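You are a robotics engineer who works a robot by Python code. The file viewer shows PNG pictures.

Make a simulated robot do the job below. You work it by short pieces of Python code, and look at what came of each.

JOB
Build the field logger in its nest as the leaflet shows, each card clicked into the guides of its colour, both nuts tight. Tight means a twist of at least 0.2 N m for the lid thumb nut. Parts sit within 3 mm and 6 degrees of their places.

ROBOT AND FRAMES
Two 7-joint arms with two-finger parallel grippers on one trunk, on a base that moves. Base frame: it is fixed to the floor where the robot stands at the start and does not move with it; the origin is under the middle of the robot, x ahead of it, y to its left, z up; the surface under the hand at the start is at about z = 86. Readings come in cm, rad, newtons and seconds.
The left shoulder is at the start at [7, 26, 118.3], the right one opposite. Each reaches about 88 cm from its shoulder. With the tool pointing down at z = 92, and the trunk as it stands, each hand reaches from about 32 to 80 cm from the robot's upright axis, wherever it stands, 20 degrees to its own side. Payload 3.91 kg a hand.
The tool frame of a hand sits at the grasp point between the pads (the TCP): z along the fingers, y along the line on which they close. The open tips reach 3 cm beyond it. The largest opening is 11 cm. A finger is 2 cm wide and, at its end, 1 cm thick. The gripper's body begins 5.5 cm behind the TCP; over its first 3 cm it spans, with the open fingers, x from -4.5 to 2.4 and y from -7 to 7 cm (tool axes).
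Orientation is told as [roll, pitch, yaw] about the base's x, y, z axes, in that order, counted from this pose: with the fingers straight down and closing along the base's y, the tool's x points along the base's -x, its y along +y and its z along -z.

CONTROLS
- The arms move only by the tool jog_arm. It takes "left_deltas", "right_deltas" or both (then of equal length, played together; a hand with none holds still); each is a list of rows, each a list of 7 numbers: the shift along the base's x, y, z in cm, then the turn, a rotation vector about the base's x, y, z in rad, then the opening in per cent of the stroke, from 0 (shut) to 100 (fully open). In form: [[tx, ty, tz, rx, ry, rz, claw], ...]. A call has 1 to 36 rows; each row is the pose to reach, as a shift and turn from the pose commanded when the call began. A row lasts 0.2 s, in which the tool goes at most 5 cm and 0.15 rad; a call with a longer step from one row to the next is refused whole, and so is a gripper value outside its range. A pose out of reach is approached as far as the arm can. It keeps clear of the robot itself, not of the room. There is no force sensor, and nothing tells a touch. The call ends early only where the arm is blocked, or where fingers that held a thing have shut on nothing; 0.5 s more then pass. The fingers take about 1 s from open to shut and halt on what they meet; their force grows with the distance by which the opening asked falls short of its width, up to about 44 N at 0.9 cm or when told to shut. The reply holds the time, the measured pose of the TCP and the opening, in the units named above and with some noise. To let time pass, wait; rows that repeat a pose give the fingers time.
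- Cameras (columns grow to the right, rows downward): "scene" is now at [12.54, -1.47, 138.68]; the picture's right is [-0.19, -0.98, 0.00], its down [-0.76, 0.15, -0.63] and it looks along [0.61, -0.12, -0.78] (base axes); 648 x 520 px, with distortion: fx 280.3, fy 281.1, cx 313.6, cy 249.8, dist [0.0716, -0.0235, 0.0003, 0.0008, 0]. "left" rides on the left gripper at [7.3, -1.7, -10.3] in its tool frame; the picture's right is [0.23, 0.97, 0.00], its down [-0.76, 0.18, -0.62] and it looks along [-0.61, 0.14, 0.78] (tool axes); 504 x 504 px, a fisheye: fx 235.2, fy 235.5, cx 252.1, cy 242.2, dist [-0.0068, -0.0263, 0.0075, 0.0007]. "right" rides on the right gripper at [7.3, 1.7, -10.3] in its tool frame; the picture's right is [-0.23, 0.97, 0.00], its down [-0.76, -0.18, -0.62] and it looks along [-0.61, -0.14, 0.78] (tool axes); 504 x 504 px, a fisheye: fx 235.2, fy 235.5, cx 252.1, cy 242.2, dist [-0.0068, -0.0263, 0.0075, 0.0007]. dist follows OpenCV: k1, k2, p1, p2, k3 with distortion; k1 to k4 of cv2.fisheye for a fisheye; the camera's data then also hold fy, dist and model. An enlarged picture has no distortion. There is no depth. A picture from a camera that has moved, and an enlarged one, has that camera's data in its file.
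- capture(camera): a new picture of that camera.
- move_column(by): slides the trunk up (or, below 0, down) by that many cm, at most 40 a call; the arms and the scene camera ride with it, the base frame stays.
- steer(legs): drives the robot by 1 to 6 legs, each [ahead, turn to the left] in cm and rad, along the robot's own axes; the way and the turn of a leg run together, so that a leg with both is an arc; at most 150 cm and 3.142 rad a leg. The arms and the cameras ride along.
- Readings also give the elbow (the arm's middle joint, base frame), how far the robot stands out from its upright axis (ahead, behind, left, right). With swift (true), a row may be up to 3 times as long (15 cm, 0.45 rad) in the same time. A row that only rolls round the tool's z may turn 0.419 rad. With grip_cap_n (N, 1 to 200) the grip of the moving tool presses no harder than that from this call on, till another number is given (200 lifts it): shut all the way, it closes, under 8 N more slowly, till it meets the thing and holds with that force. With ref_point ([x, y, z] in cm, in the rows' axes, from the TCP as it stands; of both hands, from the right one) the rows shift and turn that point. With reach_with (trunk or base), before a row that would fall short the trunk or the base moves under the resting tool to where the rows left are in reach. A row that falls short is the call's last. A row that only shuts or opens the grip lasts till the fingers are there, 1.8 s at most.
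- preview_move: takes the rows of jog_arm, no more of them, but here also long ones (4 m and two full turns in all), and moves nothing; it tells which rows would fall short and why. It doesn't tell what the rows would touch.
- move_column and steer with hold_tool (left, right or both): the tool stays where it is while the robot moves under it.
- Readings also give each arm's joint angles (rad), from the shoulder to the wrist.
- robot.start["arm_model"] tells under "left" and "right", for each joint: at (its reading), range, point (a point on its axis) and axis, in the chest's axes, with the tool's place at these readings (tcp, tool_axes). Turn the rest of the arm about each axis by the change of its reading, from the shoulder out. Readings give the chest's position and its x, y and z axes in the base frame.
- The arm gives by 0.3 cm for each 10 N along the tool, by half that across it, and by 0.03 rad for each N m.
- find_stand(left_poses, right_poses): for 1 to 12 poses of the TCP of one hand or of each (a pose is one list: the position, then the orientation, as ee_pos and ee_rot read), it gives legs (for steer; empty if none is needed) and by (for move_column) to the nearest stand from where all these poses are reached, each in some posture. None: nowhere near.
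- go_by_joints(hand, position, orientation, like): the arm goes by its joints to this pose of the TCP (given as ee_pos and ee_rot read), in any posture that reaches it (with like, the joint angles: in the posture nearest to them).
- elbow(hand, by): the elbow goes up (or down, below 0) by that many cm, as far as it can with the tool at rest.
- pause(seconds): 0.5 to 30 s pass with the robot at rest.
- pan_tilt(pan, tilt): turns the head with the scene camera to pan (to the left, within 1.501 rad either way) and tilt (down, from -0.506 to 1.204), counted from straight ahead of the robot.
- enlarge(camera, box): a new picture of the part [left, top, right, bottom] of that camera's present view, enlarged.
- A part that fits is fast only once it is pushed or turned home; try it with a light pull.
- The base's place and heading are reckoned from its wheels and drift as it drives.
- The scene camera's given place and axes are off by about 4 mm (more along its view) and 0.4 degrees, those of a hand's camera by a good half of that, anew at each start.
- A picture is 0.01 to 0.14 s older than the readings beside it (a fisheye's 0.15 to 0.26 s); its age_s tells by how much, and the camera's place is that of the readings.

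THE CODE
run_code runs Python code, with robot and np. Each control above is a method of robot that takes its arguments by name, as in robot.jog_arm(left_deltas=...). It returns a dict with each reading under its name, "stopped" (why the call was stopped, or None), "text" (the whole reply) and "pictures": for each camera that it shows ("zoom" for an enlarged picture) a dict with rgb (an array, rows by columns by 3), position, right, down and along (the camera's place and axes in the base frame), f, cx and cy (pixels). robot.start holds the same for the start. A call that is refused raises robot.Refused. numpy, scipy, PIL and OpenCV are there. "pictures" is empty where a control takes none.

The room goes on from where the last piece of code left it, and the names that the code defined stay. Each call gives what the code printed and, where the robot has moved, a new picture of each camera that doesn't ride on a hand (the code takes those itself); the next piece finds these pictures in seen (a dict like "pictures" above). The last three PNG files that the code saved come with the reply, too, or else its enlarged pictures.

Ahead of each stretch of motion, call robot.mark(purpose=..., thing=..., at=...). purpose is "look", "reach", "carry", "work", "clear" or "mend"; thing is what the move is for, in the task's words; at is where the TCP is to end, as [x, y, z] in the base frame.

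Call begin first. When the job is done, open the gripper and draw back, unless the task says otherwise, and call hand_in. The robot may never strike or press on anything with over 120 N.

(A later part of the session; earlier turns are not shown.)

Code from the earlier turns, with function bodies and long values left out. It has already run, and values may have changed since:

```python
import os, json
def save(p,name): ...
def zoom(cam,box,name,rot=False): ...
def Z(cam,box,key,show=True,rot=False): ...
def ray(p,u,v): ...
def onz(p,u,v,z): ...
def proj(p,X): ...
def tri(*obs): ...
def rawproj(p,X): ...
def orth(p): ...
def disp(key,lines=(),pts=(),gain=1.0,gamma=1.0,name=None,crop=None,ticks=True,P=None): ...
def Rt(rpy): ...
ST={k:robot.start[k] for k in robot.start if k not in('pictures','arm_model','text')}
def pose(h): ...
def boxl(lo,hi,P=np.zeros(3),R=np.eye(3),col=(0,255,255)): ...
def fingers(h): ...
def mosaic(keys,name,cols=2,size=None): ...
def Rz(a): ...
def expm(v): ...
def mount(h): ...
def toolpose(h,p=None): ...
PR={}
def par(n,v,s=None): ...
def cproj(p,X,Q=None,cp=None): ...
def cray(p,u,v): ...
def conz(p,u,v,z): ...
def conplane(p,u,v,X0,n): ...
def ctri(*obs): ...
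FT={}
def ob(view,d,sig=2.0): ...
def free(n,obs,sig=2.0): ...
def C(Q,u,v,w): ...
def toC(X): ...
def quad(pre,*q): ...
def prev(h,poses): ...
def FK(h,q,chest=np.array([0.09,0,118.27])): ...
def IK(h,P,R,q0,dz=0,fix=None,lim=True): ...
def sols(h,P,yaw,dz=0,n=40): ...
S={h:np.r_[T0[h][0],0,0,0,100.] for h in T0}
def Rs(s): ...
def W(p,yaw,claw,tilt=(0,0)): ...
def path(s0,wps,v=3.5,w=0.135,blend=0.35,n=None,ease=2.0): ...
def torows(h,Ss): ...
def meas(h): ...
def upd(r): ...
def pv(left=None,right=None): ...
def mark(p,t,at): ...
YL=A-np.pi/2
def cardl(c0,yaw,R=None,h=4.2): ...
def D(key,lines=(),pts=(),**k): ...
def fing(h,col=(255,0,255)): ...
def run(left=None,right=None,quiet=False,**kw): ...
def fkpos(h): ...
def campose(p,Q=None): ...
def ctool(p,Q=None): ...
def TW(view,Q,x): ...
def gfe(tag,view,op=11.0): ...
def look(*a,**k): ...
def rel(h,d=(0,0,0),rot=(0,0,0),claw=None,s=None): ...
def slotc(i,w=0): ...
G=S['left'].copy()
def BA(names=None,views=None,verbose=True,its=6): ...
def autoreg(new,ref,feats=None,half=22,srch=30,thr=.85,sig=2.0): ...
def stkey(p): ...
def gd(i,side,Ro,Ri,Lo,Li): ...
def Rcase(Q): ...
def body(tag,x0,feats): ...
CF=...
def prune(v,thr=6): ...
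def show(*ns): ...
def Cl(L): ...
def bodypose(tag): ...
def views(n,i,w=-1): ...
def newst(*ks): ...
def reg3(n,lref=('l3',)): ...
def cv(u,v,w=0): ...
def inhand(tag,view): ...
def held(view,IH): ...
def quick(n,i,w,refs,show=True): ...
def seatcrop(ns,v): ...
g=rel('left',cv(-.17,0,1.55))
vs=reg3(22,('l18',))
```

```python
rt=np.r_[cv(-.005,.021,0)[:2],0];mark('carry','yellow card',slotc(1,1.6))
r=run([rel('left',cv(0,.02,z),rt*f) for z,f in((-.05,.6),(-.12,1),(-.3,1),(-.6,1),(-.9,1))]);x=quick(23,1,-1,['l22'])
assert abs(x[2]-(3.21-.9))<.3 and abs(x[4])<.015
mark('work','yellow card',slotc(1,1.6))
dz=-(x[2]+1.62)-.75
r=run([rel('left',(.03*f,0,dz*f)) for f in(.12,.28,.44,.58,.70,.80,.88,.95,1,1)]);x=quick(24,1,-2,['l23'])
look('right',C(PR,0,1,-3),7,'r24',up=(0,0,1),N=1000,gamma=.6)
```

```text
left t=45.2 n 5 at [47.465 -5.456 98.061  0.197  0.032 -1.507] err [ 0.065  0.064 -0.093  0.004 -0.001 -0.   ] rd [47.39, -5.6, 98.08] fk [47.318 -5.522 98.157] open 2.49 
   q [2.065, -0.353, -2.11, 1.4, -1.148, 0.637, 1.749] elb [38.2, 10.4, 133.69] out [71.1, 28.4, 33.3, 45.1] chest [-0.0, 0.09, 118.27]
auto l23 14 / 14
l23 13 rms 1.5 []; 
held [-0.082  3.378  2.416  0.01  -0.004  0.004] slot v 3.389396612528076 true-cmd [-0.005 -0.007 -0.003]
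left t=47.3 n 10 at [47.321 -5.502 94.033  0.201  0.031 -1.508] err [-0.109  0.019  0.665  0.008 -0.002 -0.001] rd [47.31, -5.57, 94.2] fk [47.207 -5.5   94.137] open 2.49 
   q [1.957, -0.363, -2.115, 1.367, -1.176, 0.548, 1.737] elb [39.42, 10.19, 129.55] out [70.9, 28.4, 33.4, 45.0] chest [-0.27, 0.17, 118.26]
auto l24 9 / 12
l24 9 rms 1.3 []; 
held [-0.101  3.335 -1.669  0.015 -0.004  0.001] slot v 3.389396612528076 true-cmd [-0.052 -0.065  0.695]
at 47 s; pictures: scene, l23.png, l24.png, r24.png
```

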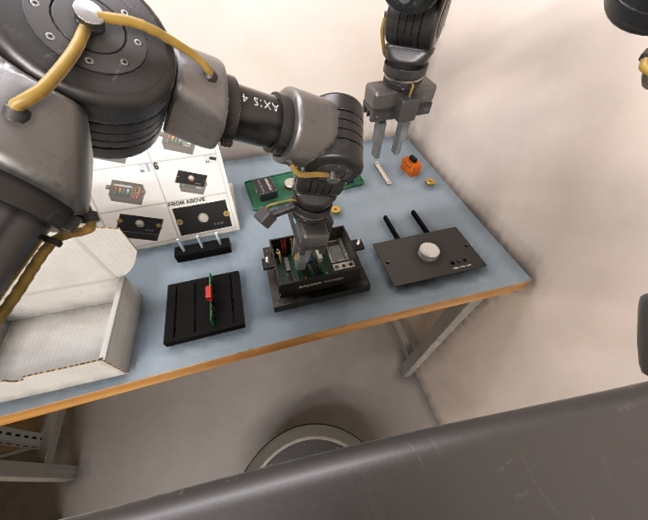

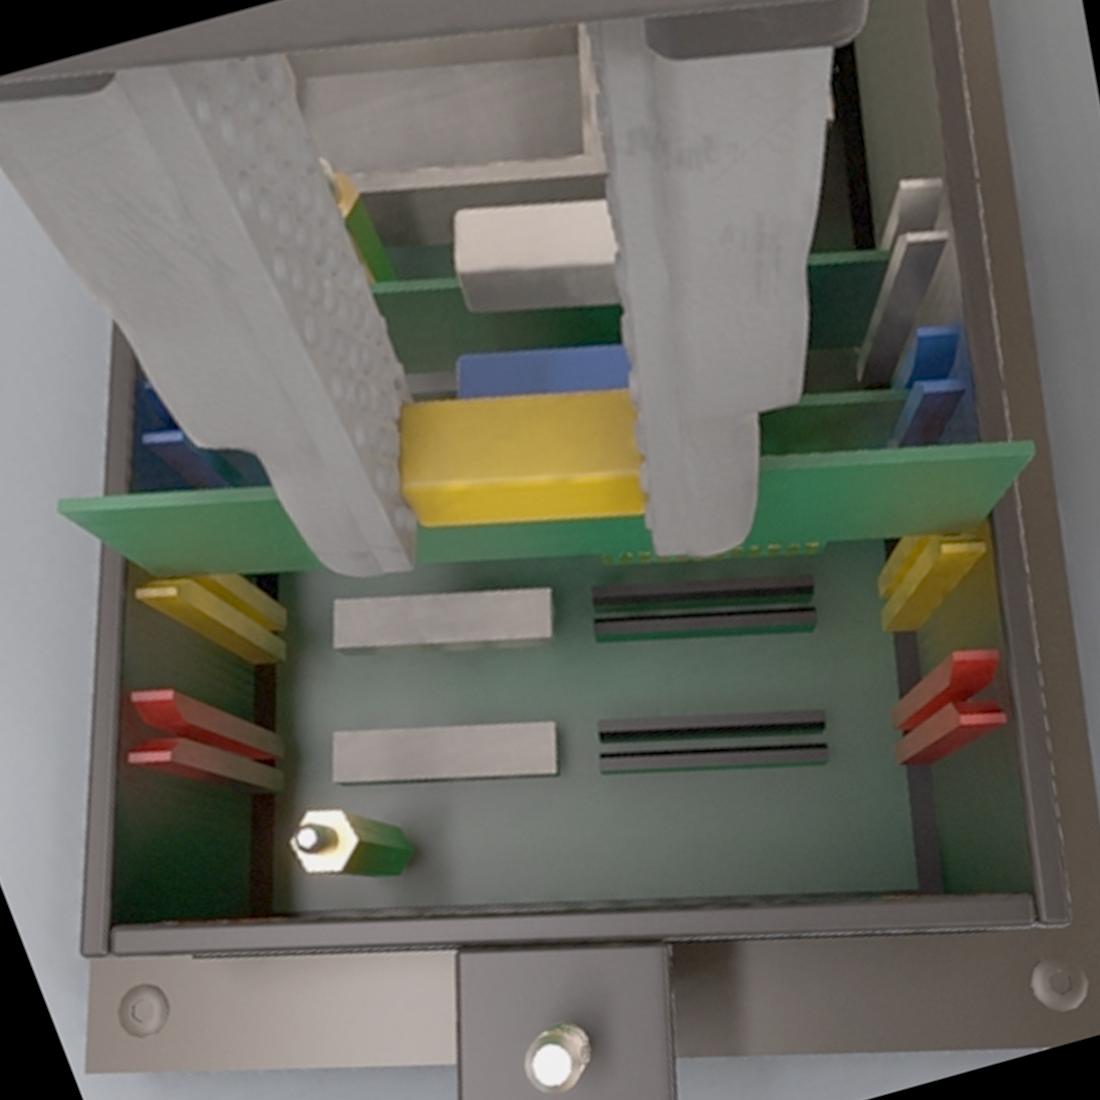

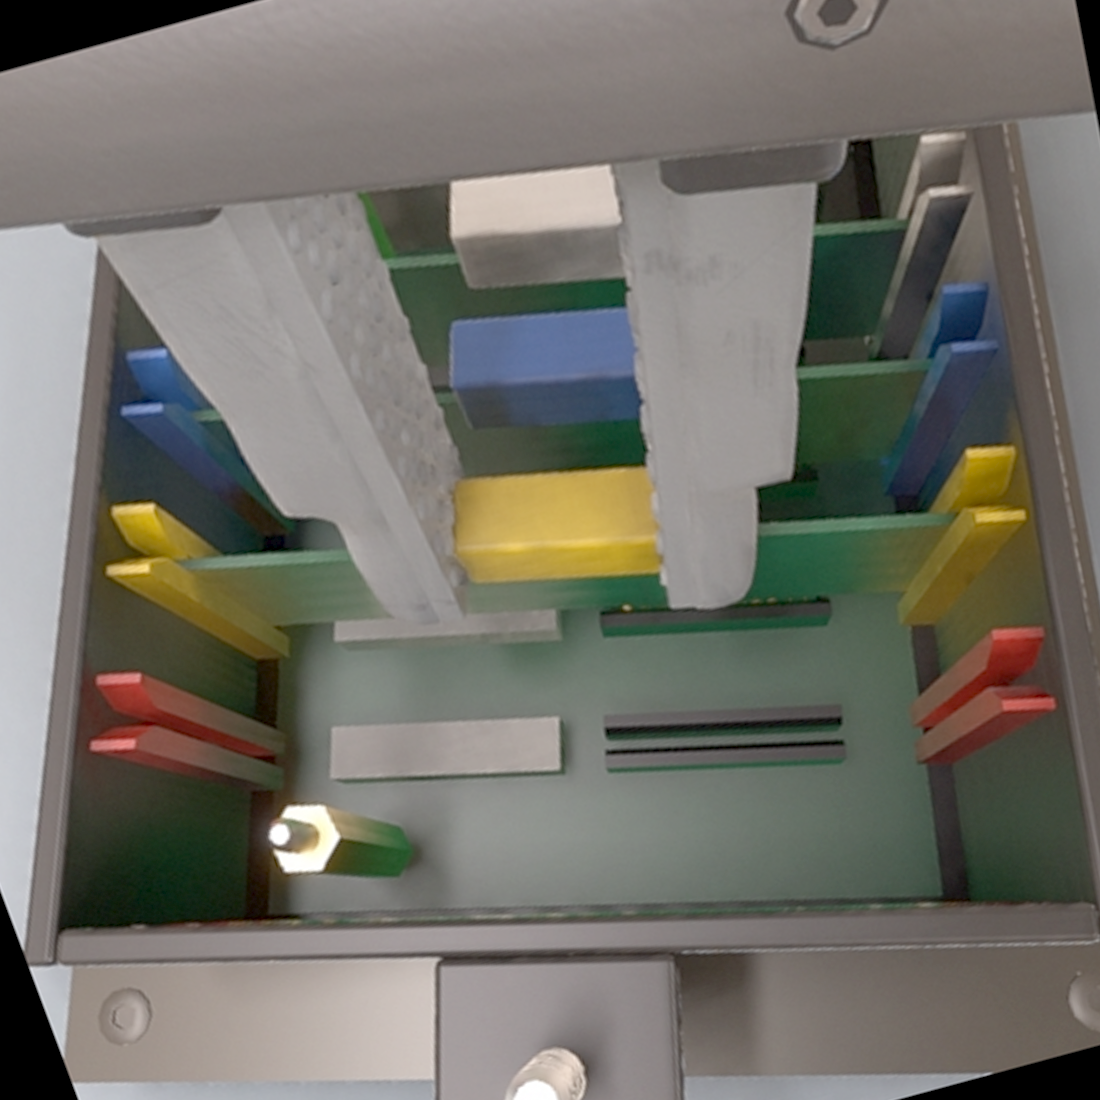

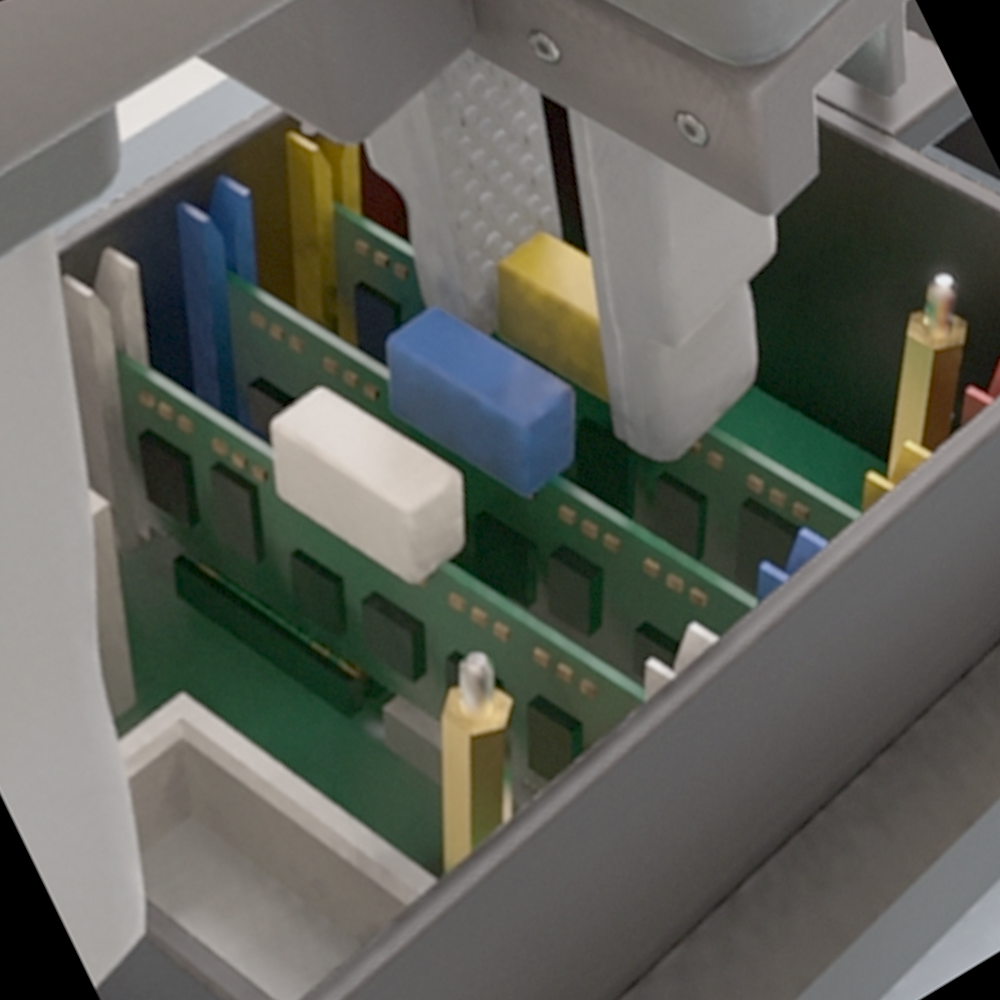

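```python
mark('work','yellow card',rel('left',(0,0,1.15)))
r=run([rel('left',(0,0,z)) for z in(.3,.45,.55)],grip_cap_n=1.0,quiet=True)
r=run([rel('left',(0,0,z)) for z in(.15,.3,.45,.6,.6)]);x=quick(25,1,-2,['l24'],False)
seatcrop((24,25),3.39)
gR=rel('left',(*(PR['kR'][:2]-PR['kW'][:2]+[.05,-.02]),.1),s=G,claw=36)
mark('reach','red card',gR)
s1=rel('left',(0,0,.1),claw=36)
wp=[rel('left',(0,0,5),claw=36),rel('left',(0,0,6),s=gR),gR]
r=run(np.r_[[rel('left',claw=36)],path(s1,wp,v=2.6,blend=[2.5,2.5],ease=2.5),[gR]],grip_cap_n=200)
look('left',[43.2,13,90.5],7,'l26',up=(0,-1,0.3),N=1000,gamma=.7)
look('right',C(PR,0,1,-3),7,'r26',up=(0,0,1),N=1000,gamma=.6)
```

```text
left t=49.7 n 5 at [47.373 -5.577 94.387  0.196  0.033 -1.506] err [-0.057 -0.056 -0.131  0.002 -0.001  0.001] rd [47.39, -5.62, 94.34] fk [47.345 -5.555 94.495] open 2.58 
   q [1.963, -0.354, -2.103, 1.379, -1.182, 0.546, 1.74] elb [39.33, 10.14, 130.21] out [71.1, 28.4, 33.3, 45.1] chest [0.04, -0.01, 118.33]
auto l25 9 / 9
l25 9 rms 1.2 []; 
held [-0.098  3.343 -1.439  0.01  -0.002  0.005] slot v 3.389396612528076 true-cmd [-0.044 -0.043 -0.222]
left t=53.3 n 16 at [43.323 13.264 93.549  0.006 -0.002 -1.507] err [ 0.113  0.179 -0.051  0.006 -0.002 -0.   ] rd [43.2, 13.19, 93.5] fk [43.2   13.107 93.632] open 3.99 
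   q [1.96, 0.283, -2.061, 2.121, -1.068, 0.131, 1.84] elb [41.69, 34.0, 131.04] out [71.1, 28.4, 41.4, 45.0] chest [0.03, 0.03, 118.36]
at 53 s; pictures: scene, m.png, l26.png, r26.png
```

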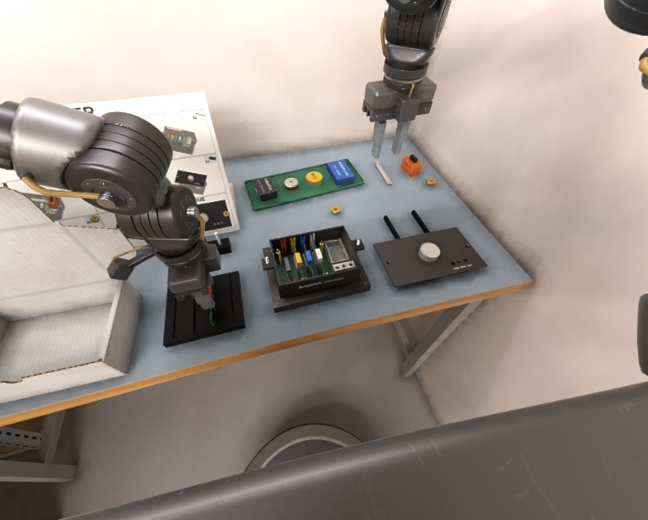

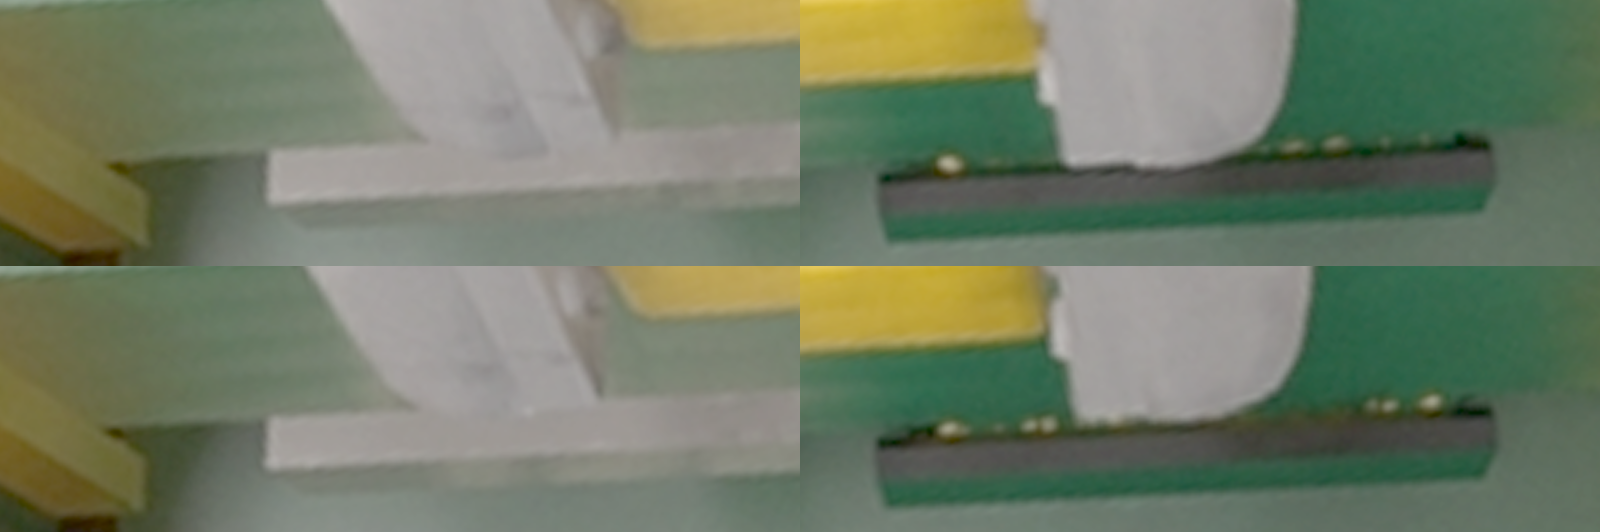

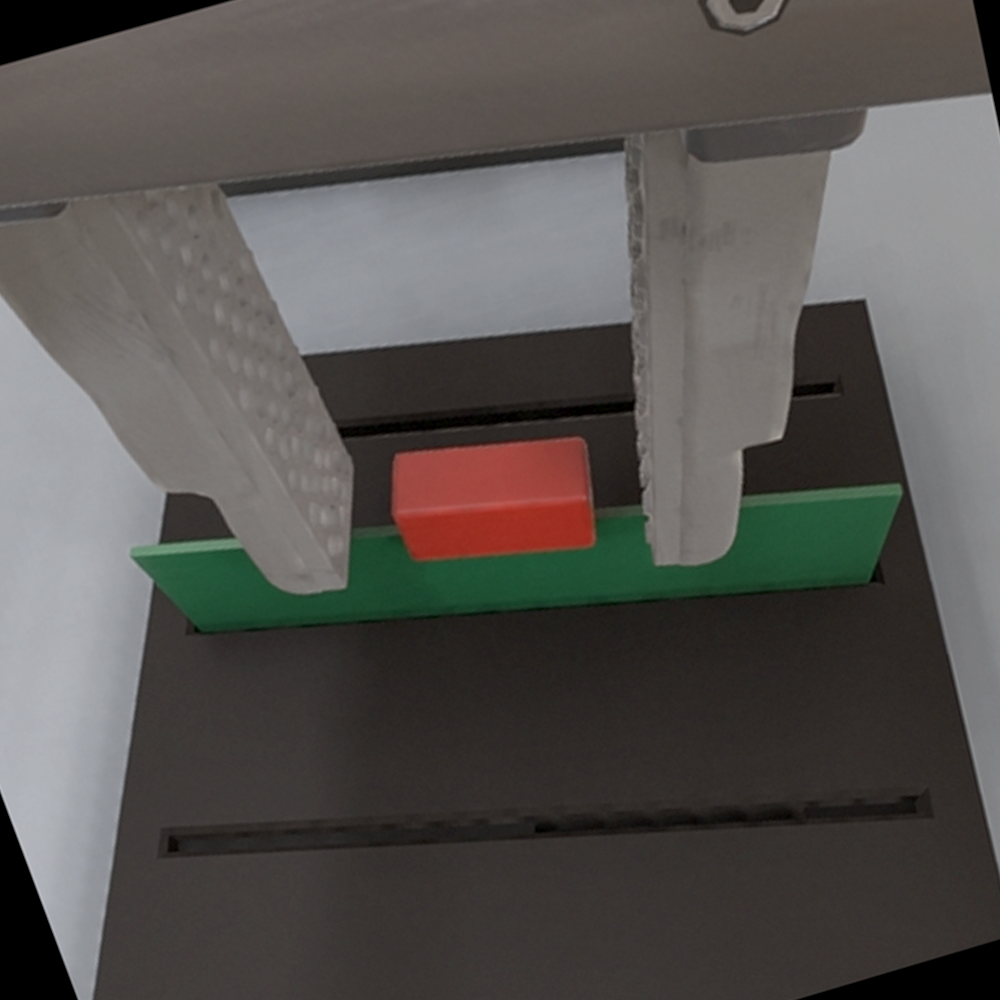

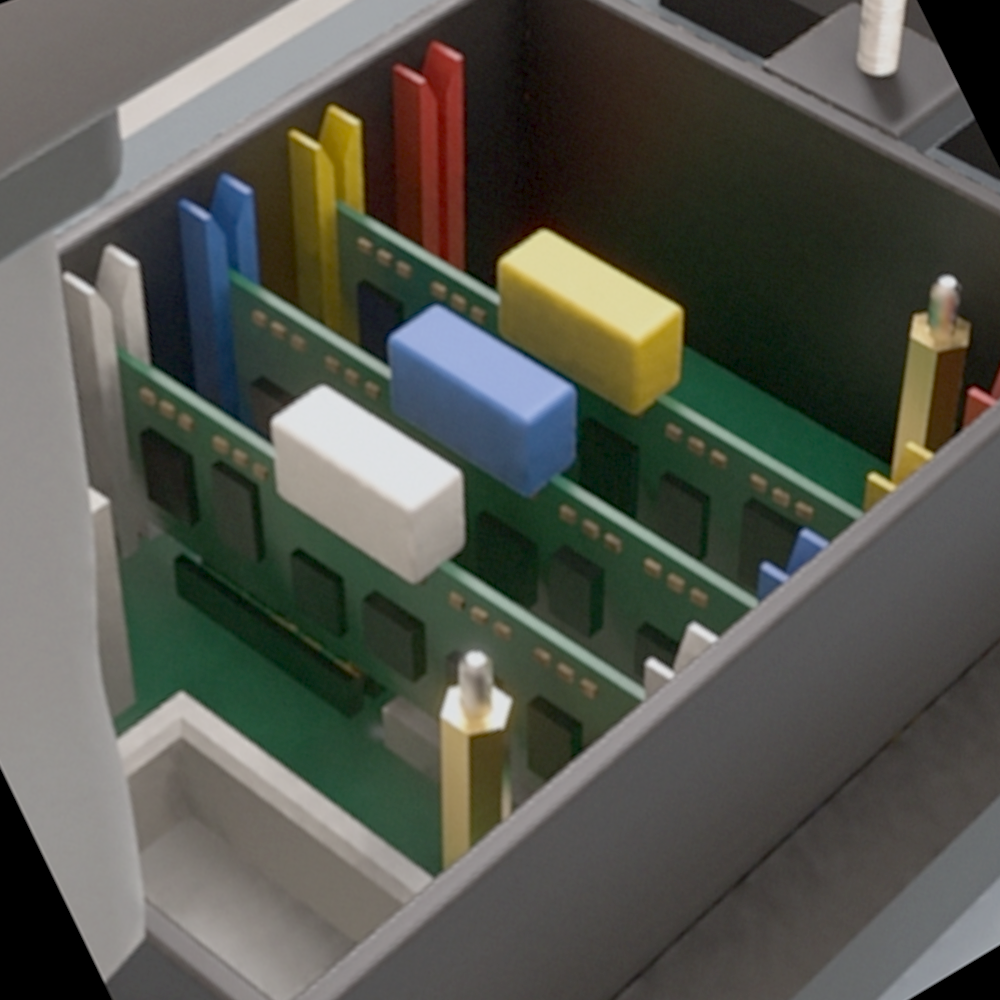

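```python
newst('l26');ob('l26',{'Rback':(131,553),'Rfront':(901,490)});BA(['st'],['l26'])
P,R=ctool('l26');e=np.r_[PR['kR'][:2],PR['card'][1]+3.18]-P;print(P,e)
assert abs(e).max()<.35
g=rel('left',e*[.8,.7,.6],claw=30)
mark('reach','red card',g)
r=run([g,rel('left',s=g,claw=0)])
assert 2.3<ST['left_opening']<2.7
hv=W(slotc(0,4.15+3.18)+[-.05,0,-.03],YL,0)
mark('carry','red card',hv)
wp=[rel('left',(0,0,9)),rel('left',(0,.2,2.9),s=hv),hv]
r=run(np.r_[path(S['left'],wp,v=2.8,blend=[3.5,2.2],ease=3),[hv]])
views(27,0,1);D('s27',gamma=.6)
```

```text
l26 2 rms 2.2 []; 
[43.219 13.085 93.662] [-0.022 -0.065 -0.219]
left t=53.9 n 2 at [43.264 13.036 93.31   0.002 -0.002 -1.508] err [ 0.071 -0.003 -0.159  0.002 -0.002 -0.001] rd [43.21, 12.99, 93.41] fk [43.165 13.037 93.468] open 2.47 
   q [1.955, 0.284, -2.061, 2.121, -1.066, 0.126, 1.84] elb [41.95, 34.07, 131.01] out [71.1, 28.4, 41.4, 45.1] chest [0.02, -0.0, 118.36]
left t=56.9 n 14 at [ 47.189  -2.681 100.159   0.002  -0.001  -1.506] err [-0.007  0.145  0.097  0.002 -0.001  0.   ] rd [47.22, -2.82, 100.11] fk [ 47.127  -2.796 100.256] open 2.47 
   q [2.047, -0.096, -1.953, 1.656, -1.103, 0.436, 1.826] elb [40.85, 19.47, 134.24] out [71.1, 28.4, 32.3, 45.1] chest [0.02, -0.01, 118.35]
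at 57 s; pictures: scene, l27.png, r27.png, s27.png
```

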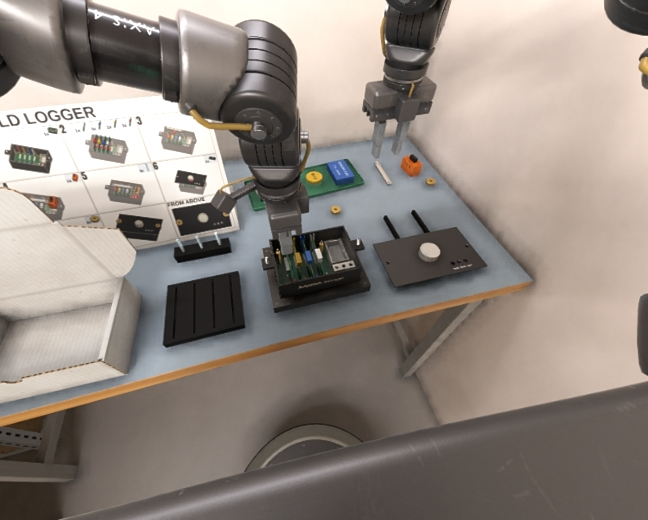

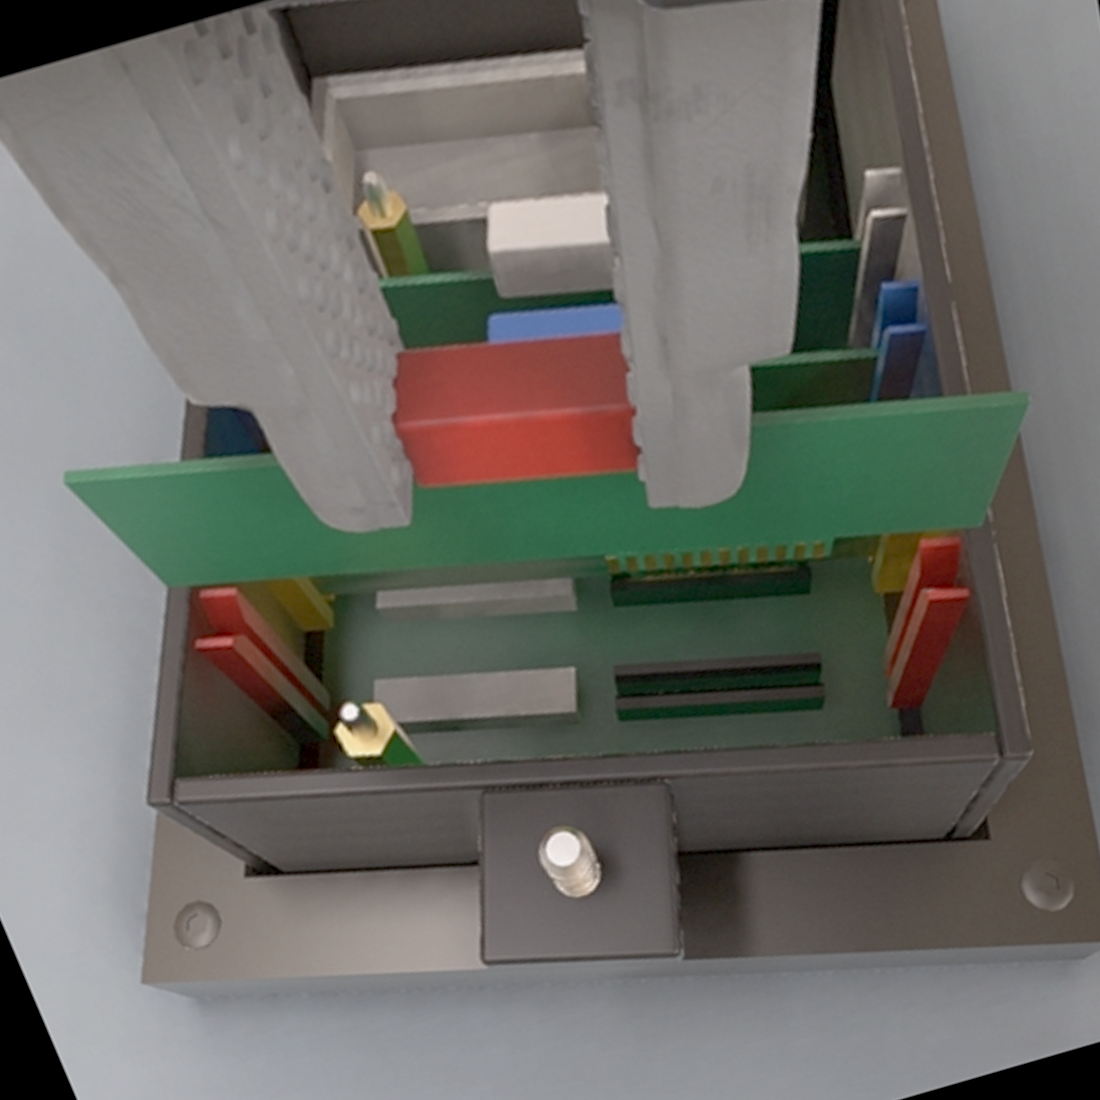

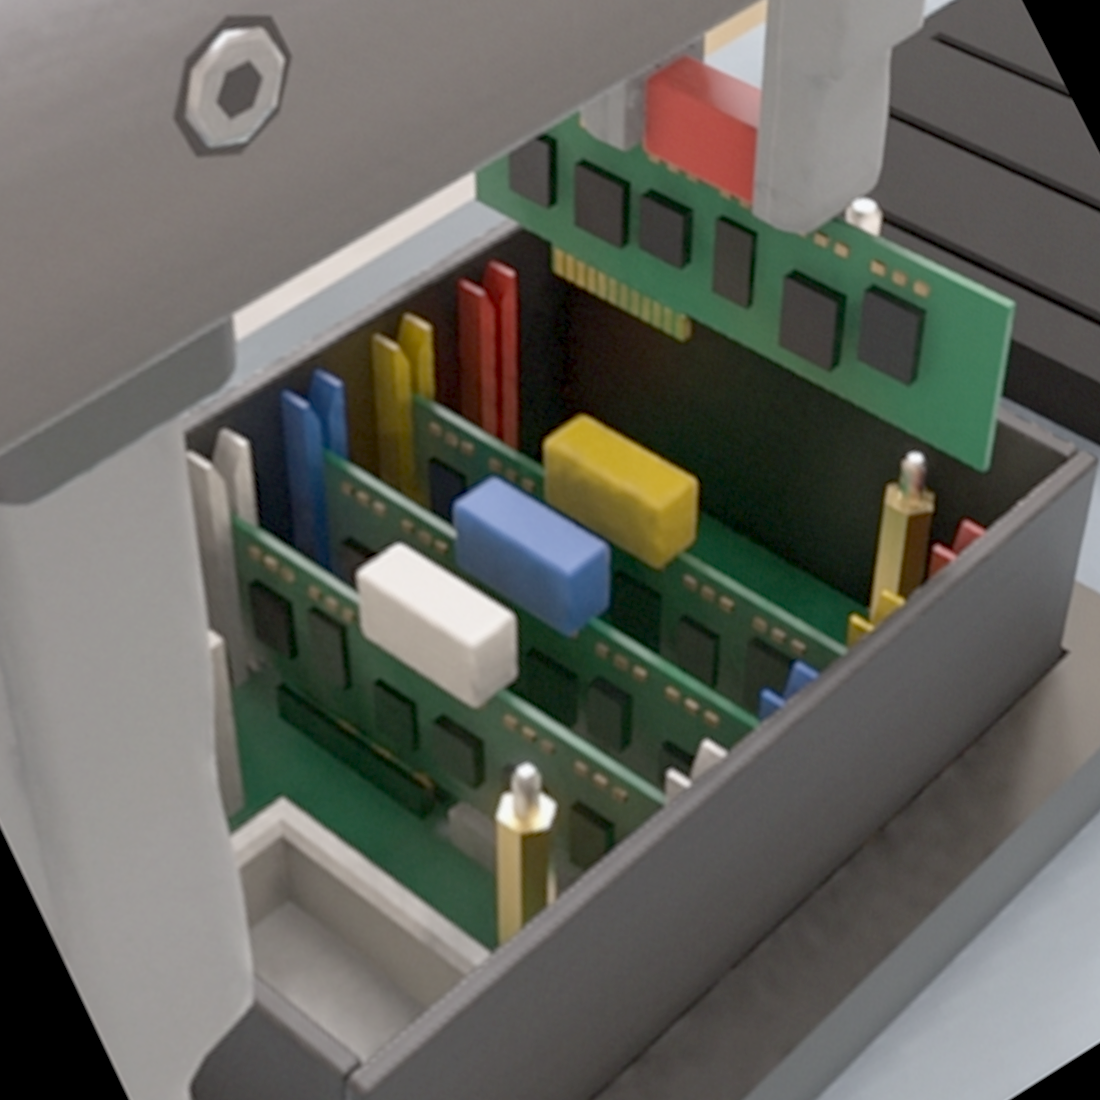

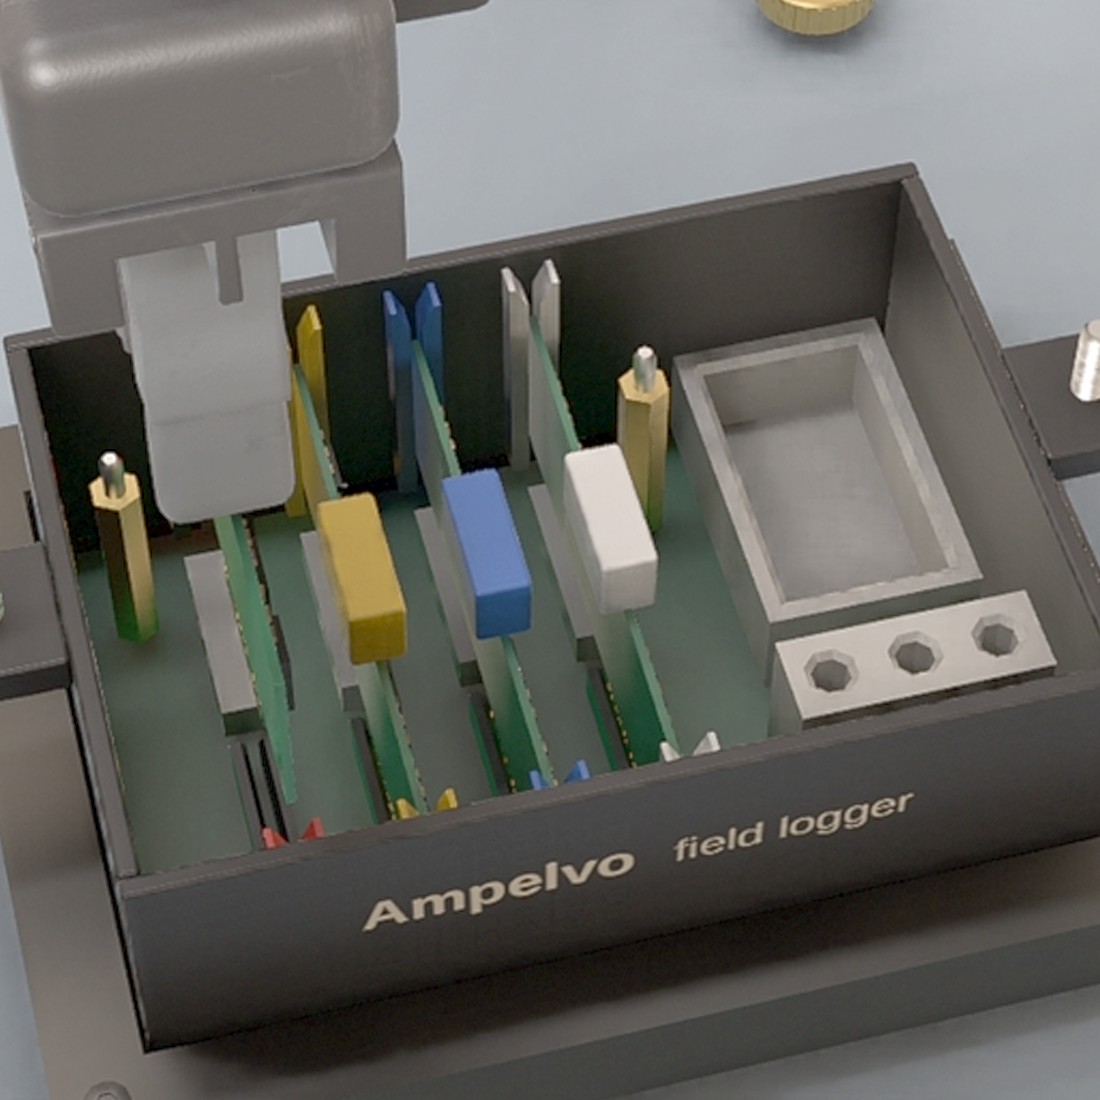

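```python
vs=reg3(27,());
ob('l27',{'studL':(563,848),'cBL':(149,804),'cFL':(1033,756),'postL':(349,711),'postR':(371,179),**quad('g0',(373,724),(374,680),(578,711),(575,668)),**gd(0,'B',(201,595),(237,593),(196,644),(233,642)),**gd(0,'F',(960,542),(920,544),(968,593),(927,595)),**gd(2,'F',(918,285),(883,286),(924,328),(888,329)),**gd(3,'F',(900,171),(866,172),(906,212),(872,213))})
body('R27',[0,5.6,4.2,0,0,0],CF)
ob('l27',{'R27BtC':(64,477),'R27FtC':(1029,398),'R27BbL':(166,587),'R27FbL':(982,526)});ob('s27',{'R27FtC':(277,683),'R27FbC':(292,799)},3);ob('r27',{'R27BtC':(1011,305),'R27BbC':(986,469),'R27FbR':(477,199)})
BA(['st','R27'],vs,its=15);show('R27');x=PR['R27'];tv=PR['slot'][0];print(tv,'true-cmd',ctool('l27')[0]-S['left'][:3])
IH=inhand('R27','l27')
assert abs(x[0])<.3 and abs(x[1]-tv)<.3 and abs(x[3:]).max()<.02
mark('carry','red card',slotc(0,1.6))
g=rel('left',cv(-(x[0]-3.2*x[4])*.8-.01,(tv-x[1])*.8,3.0-x[2]))
r=run([(S['left']*.55+g*.45),(S['left']*.2+g*.8),g,g]);x=quick(28,0,0,['l27'])
```

```text
auto s27 19 / 31
auto r27 18 / 27
s27 20 rms 2.5 [('piFR', [4.5, -0.7])]; r27 20 rms 1.7 []; l27 29 rms 2.0 [('cFL', [-5.8, 2.1])]; 
R27 [-0.0541, 5.625, 4.4554, 0.0034, 0.0004, 0.0026] +- [0.016, 0.02, 0.022, 0.007, 0.003, 0.003]
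5.586364996830599 true-cmd [0.007 0.061 0.226]
left t=57.9 n 4 at [47.307 -2.783 98.478  0.002 -0.    -1.507] err [ 0.075  0.071 -0.129  0.002 -0.    -0.   ] rd [47.26, -2.78, 98.38] fk [47.196 -2.777 98.566] open 2.47 
   q [2.014, -0.101, -1.967, 1.655, -1.094, 0.403, 1.826] elb [41.19, 19.19, 133.2] out [71.1, 28.4, 32.3, 45.1] chest [0.04, 0.02, 118.35]
auto l28 19 / 24
l28 16 rms 1.8 []; 
held [-0.086  5.535  2.907  0.003  0.002  0.003] slot v 5.586364996830599 true-cmd [-0.051 -0.001  0.133]
at 58 s; pictures: scene, l28.png
```

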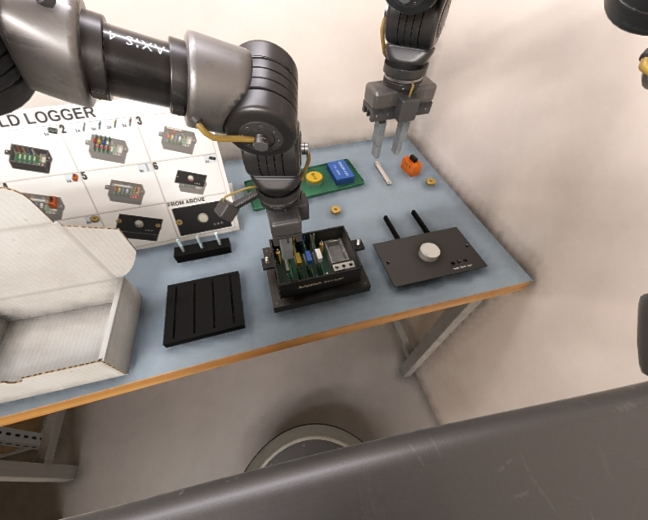

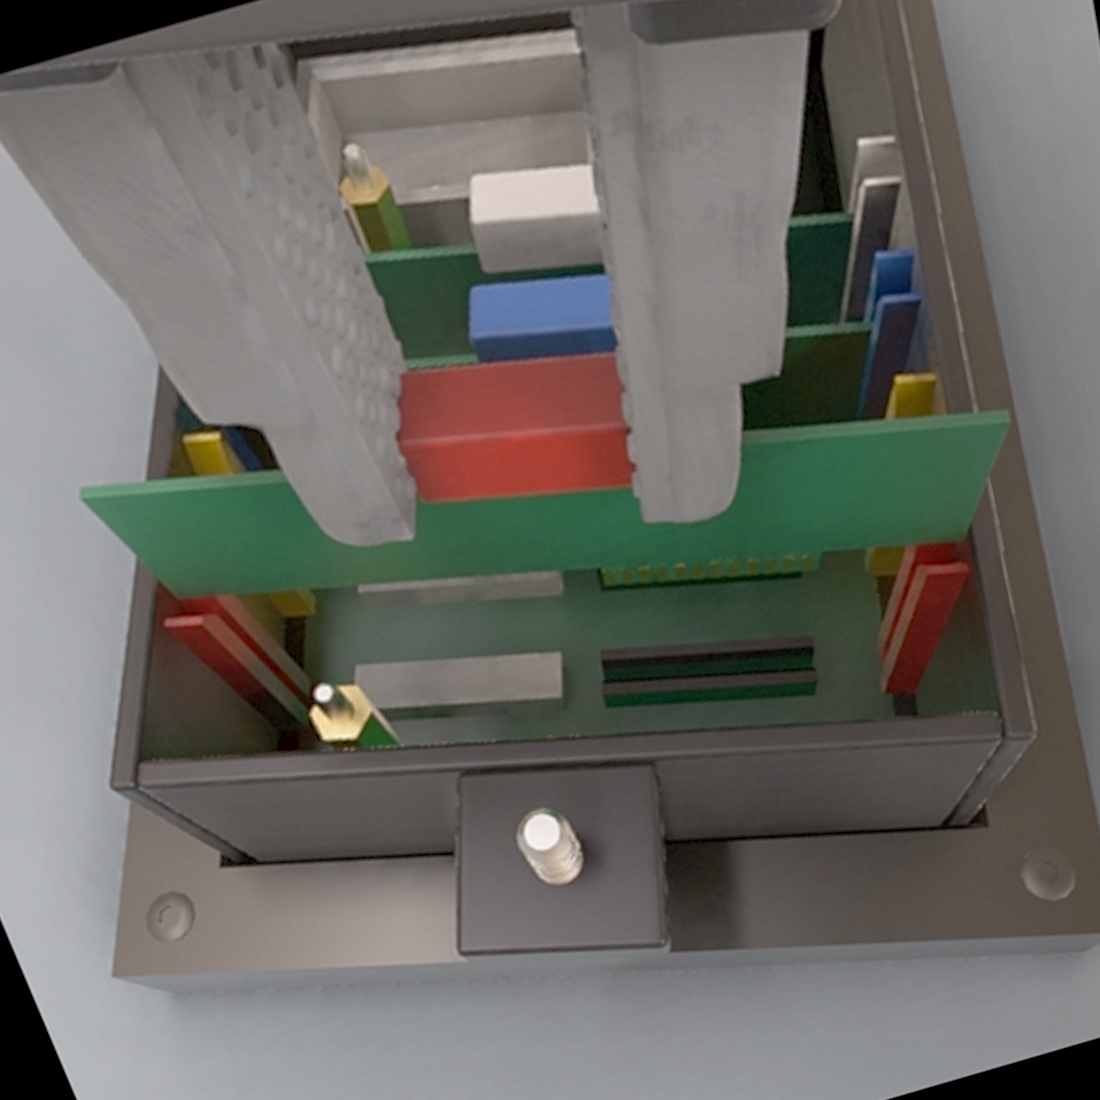

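```python
mark('work','red card',slotc(0,1.6))
dz=-(x[2]+1.62)-.75
r=run([rel('left',(.1*f,.05*f,dz*f)) for f in(.1,.25,.42,.57,.70,.80,.88,.95,1,1)]);x=quick(29,0,-2,['l28'])
assert x[2]<-1.5
mark('work','red card',rel('left',(0,0,1.2)))
r=run([rel('left',(0,0,z)) for z in(.3,.5,.6)],grip_cap_n=1.0,quiet=True)
r=run([rel('left',(0,0,z)) for z in(.15,.3,.45,.6,.6)]);x=quick(30,0,-2,['l29'])
look('right',C(PR,0,1,-3),7,'r30',up=(0,0,1),N=1000,gamma=.6)
```

```text
left t=59.9 n 10 at [47.211 -2.779 94.112  0.003 -0.008 -1.508] err [-0.121  0.025  0.782  0.003 -0.008 -0.002] rd [47.18, -2.9, 94.11] fk [47.307 -2.84  94.129] open 2.47 
   q [1.934, -0.124, -2.023, 1.641, -1.056, 0.321, 1.827] elb [42.28, 18.48, 130.2] out [70.9, 28.4, 32.4, 45.0] chest [-0.09, 0.0, 118.36]
auto l29 10 / 14
l29 10 rms 2.4 []; 
held [-0.047  5.559 -1.597  0.004 -0.005  0.002] slot v 5.586364996830599 true-cmd [-0.133 -0.029  0.906]
left t=62.1 n 5 at [47.278 -2.926 94.224  0.002  0.001 -1.509] err [-0.054 -0.121 -0.306  0.002  0.001 -0.003] rd [47.14, -2.82, 94.24] fk [47.367 -2.884 94.337] open 2.57 
   q [1.937, -0.12, -2.014, 1.644, -1.059, 0.328, 1.829] elb [42.12, 18.89, 130.48] out [71.1, 28.4, 32.3, 45.1] chest [0.18, 0.03, 118.35]
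auto l30 10 / 10
l30 9 rms 2.4 [('postL', [2.1, 4.7])]; 
held [-0.074  5.54  -1.623  0.004  0.003  0.001] slot v 5.586364996830599 true-cmd [-0.134 -0.049 -0.32 ]
at 62 s; pictures: scene, l29.png, l30.png, r30.png
```

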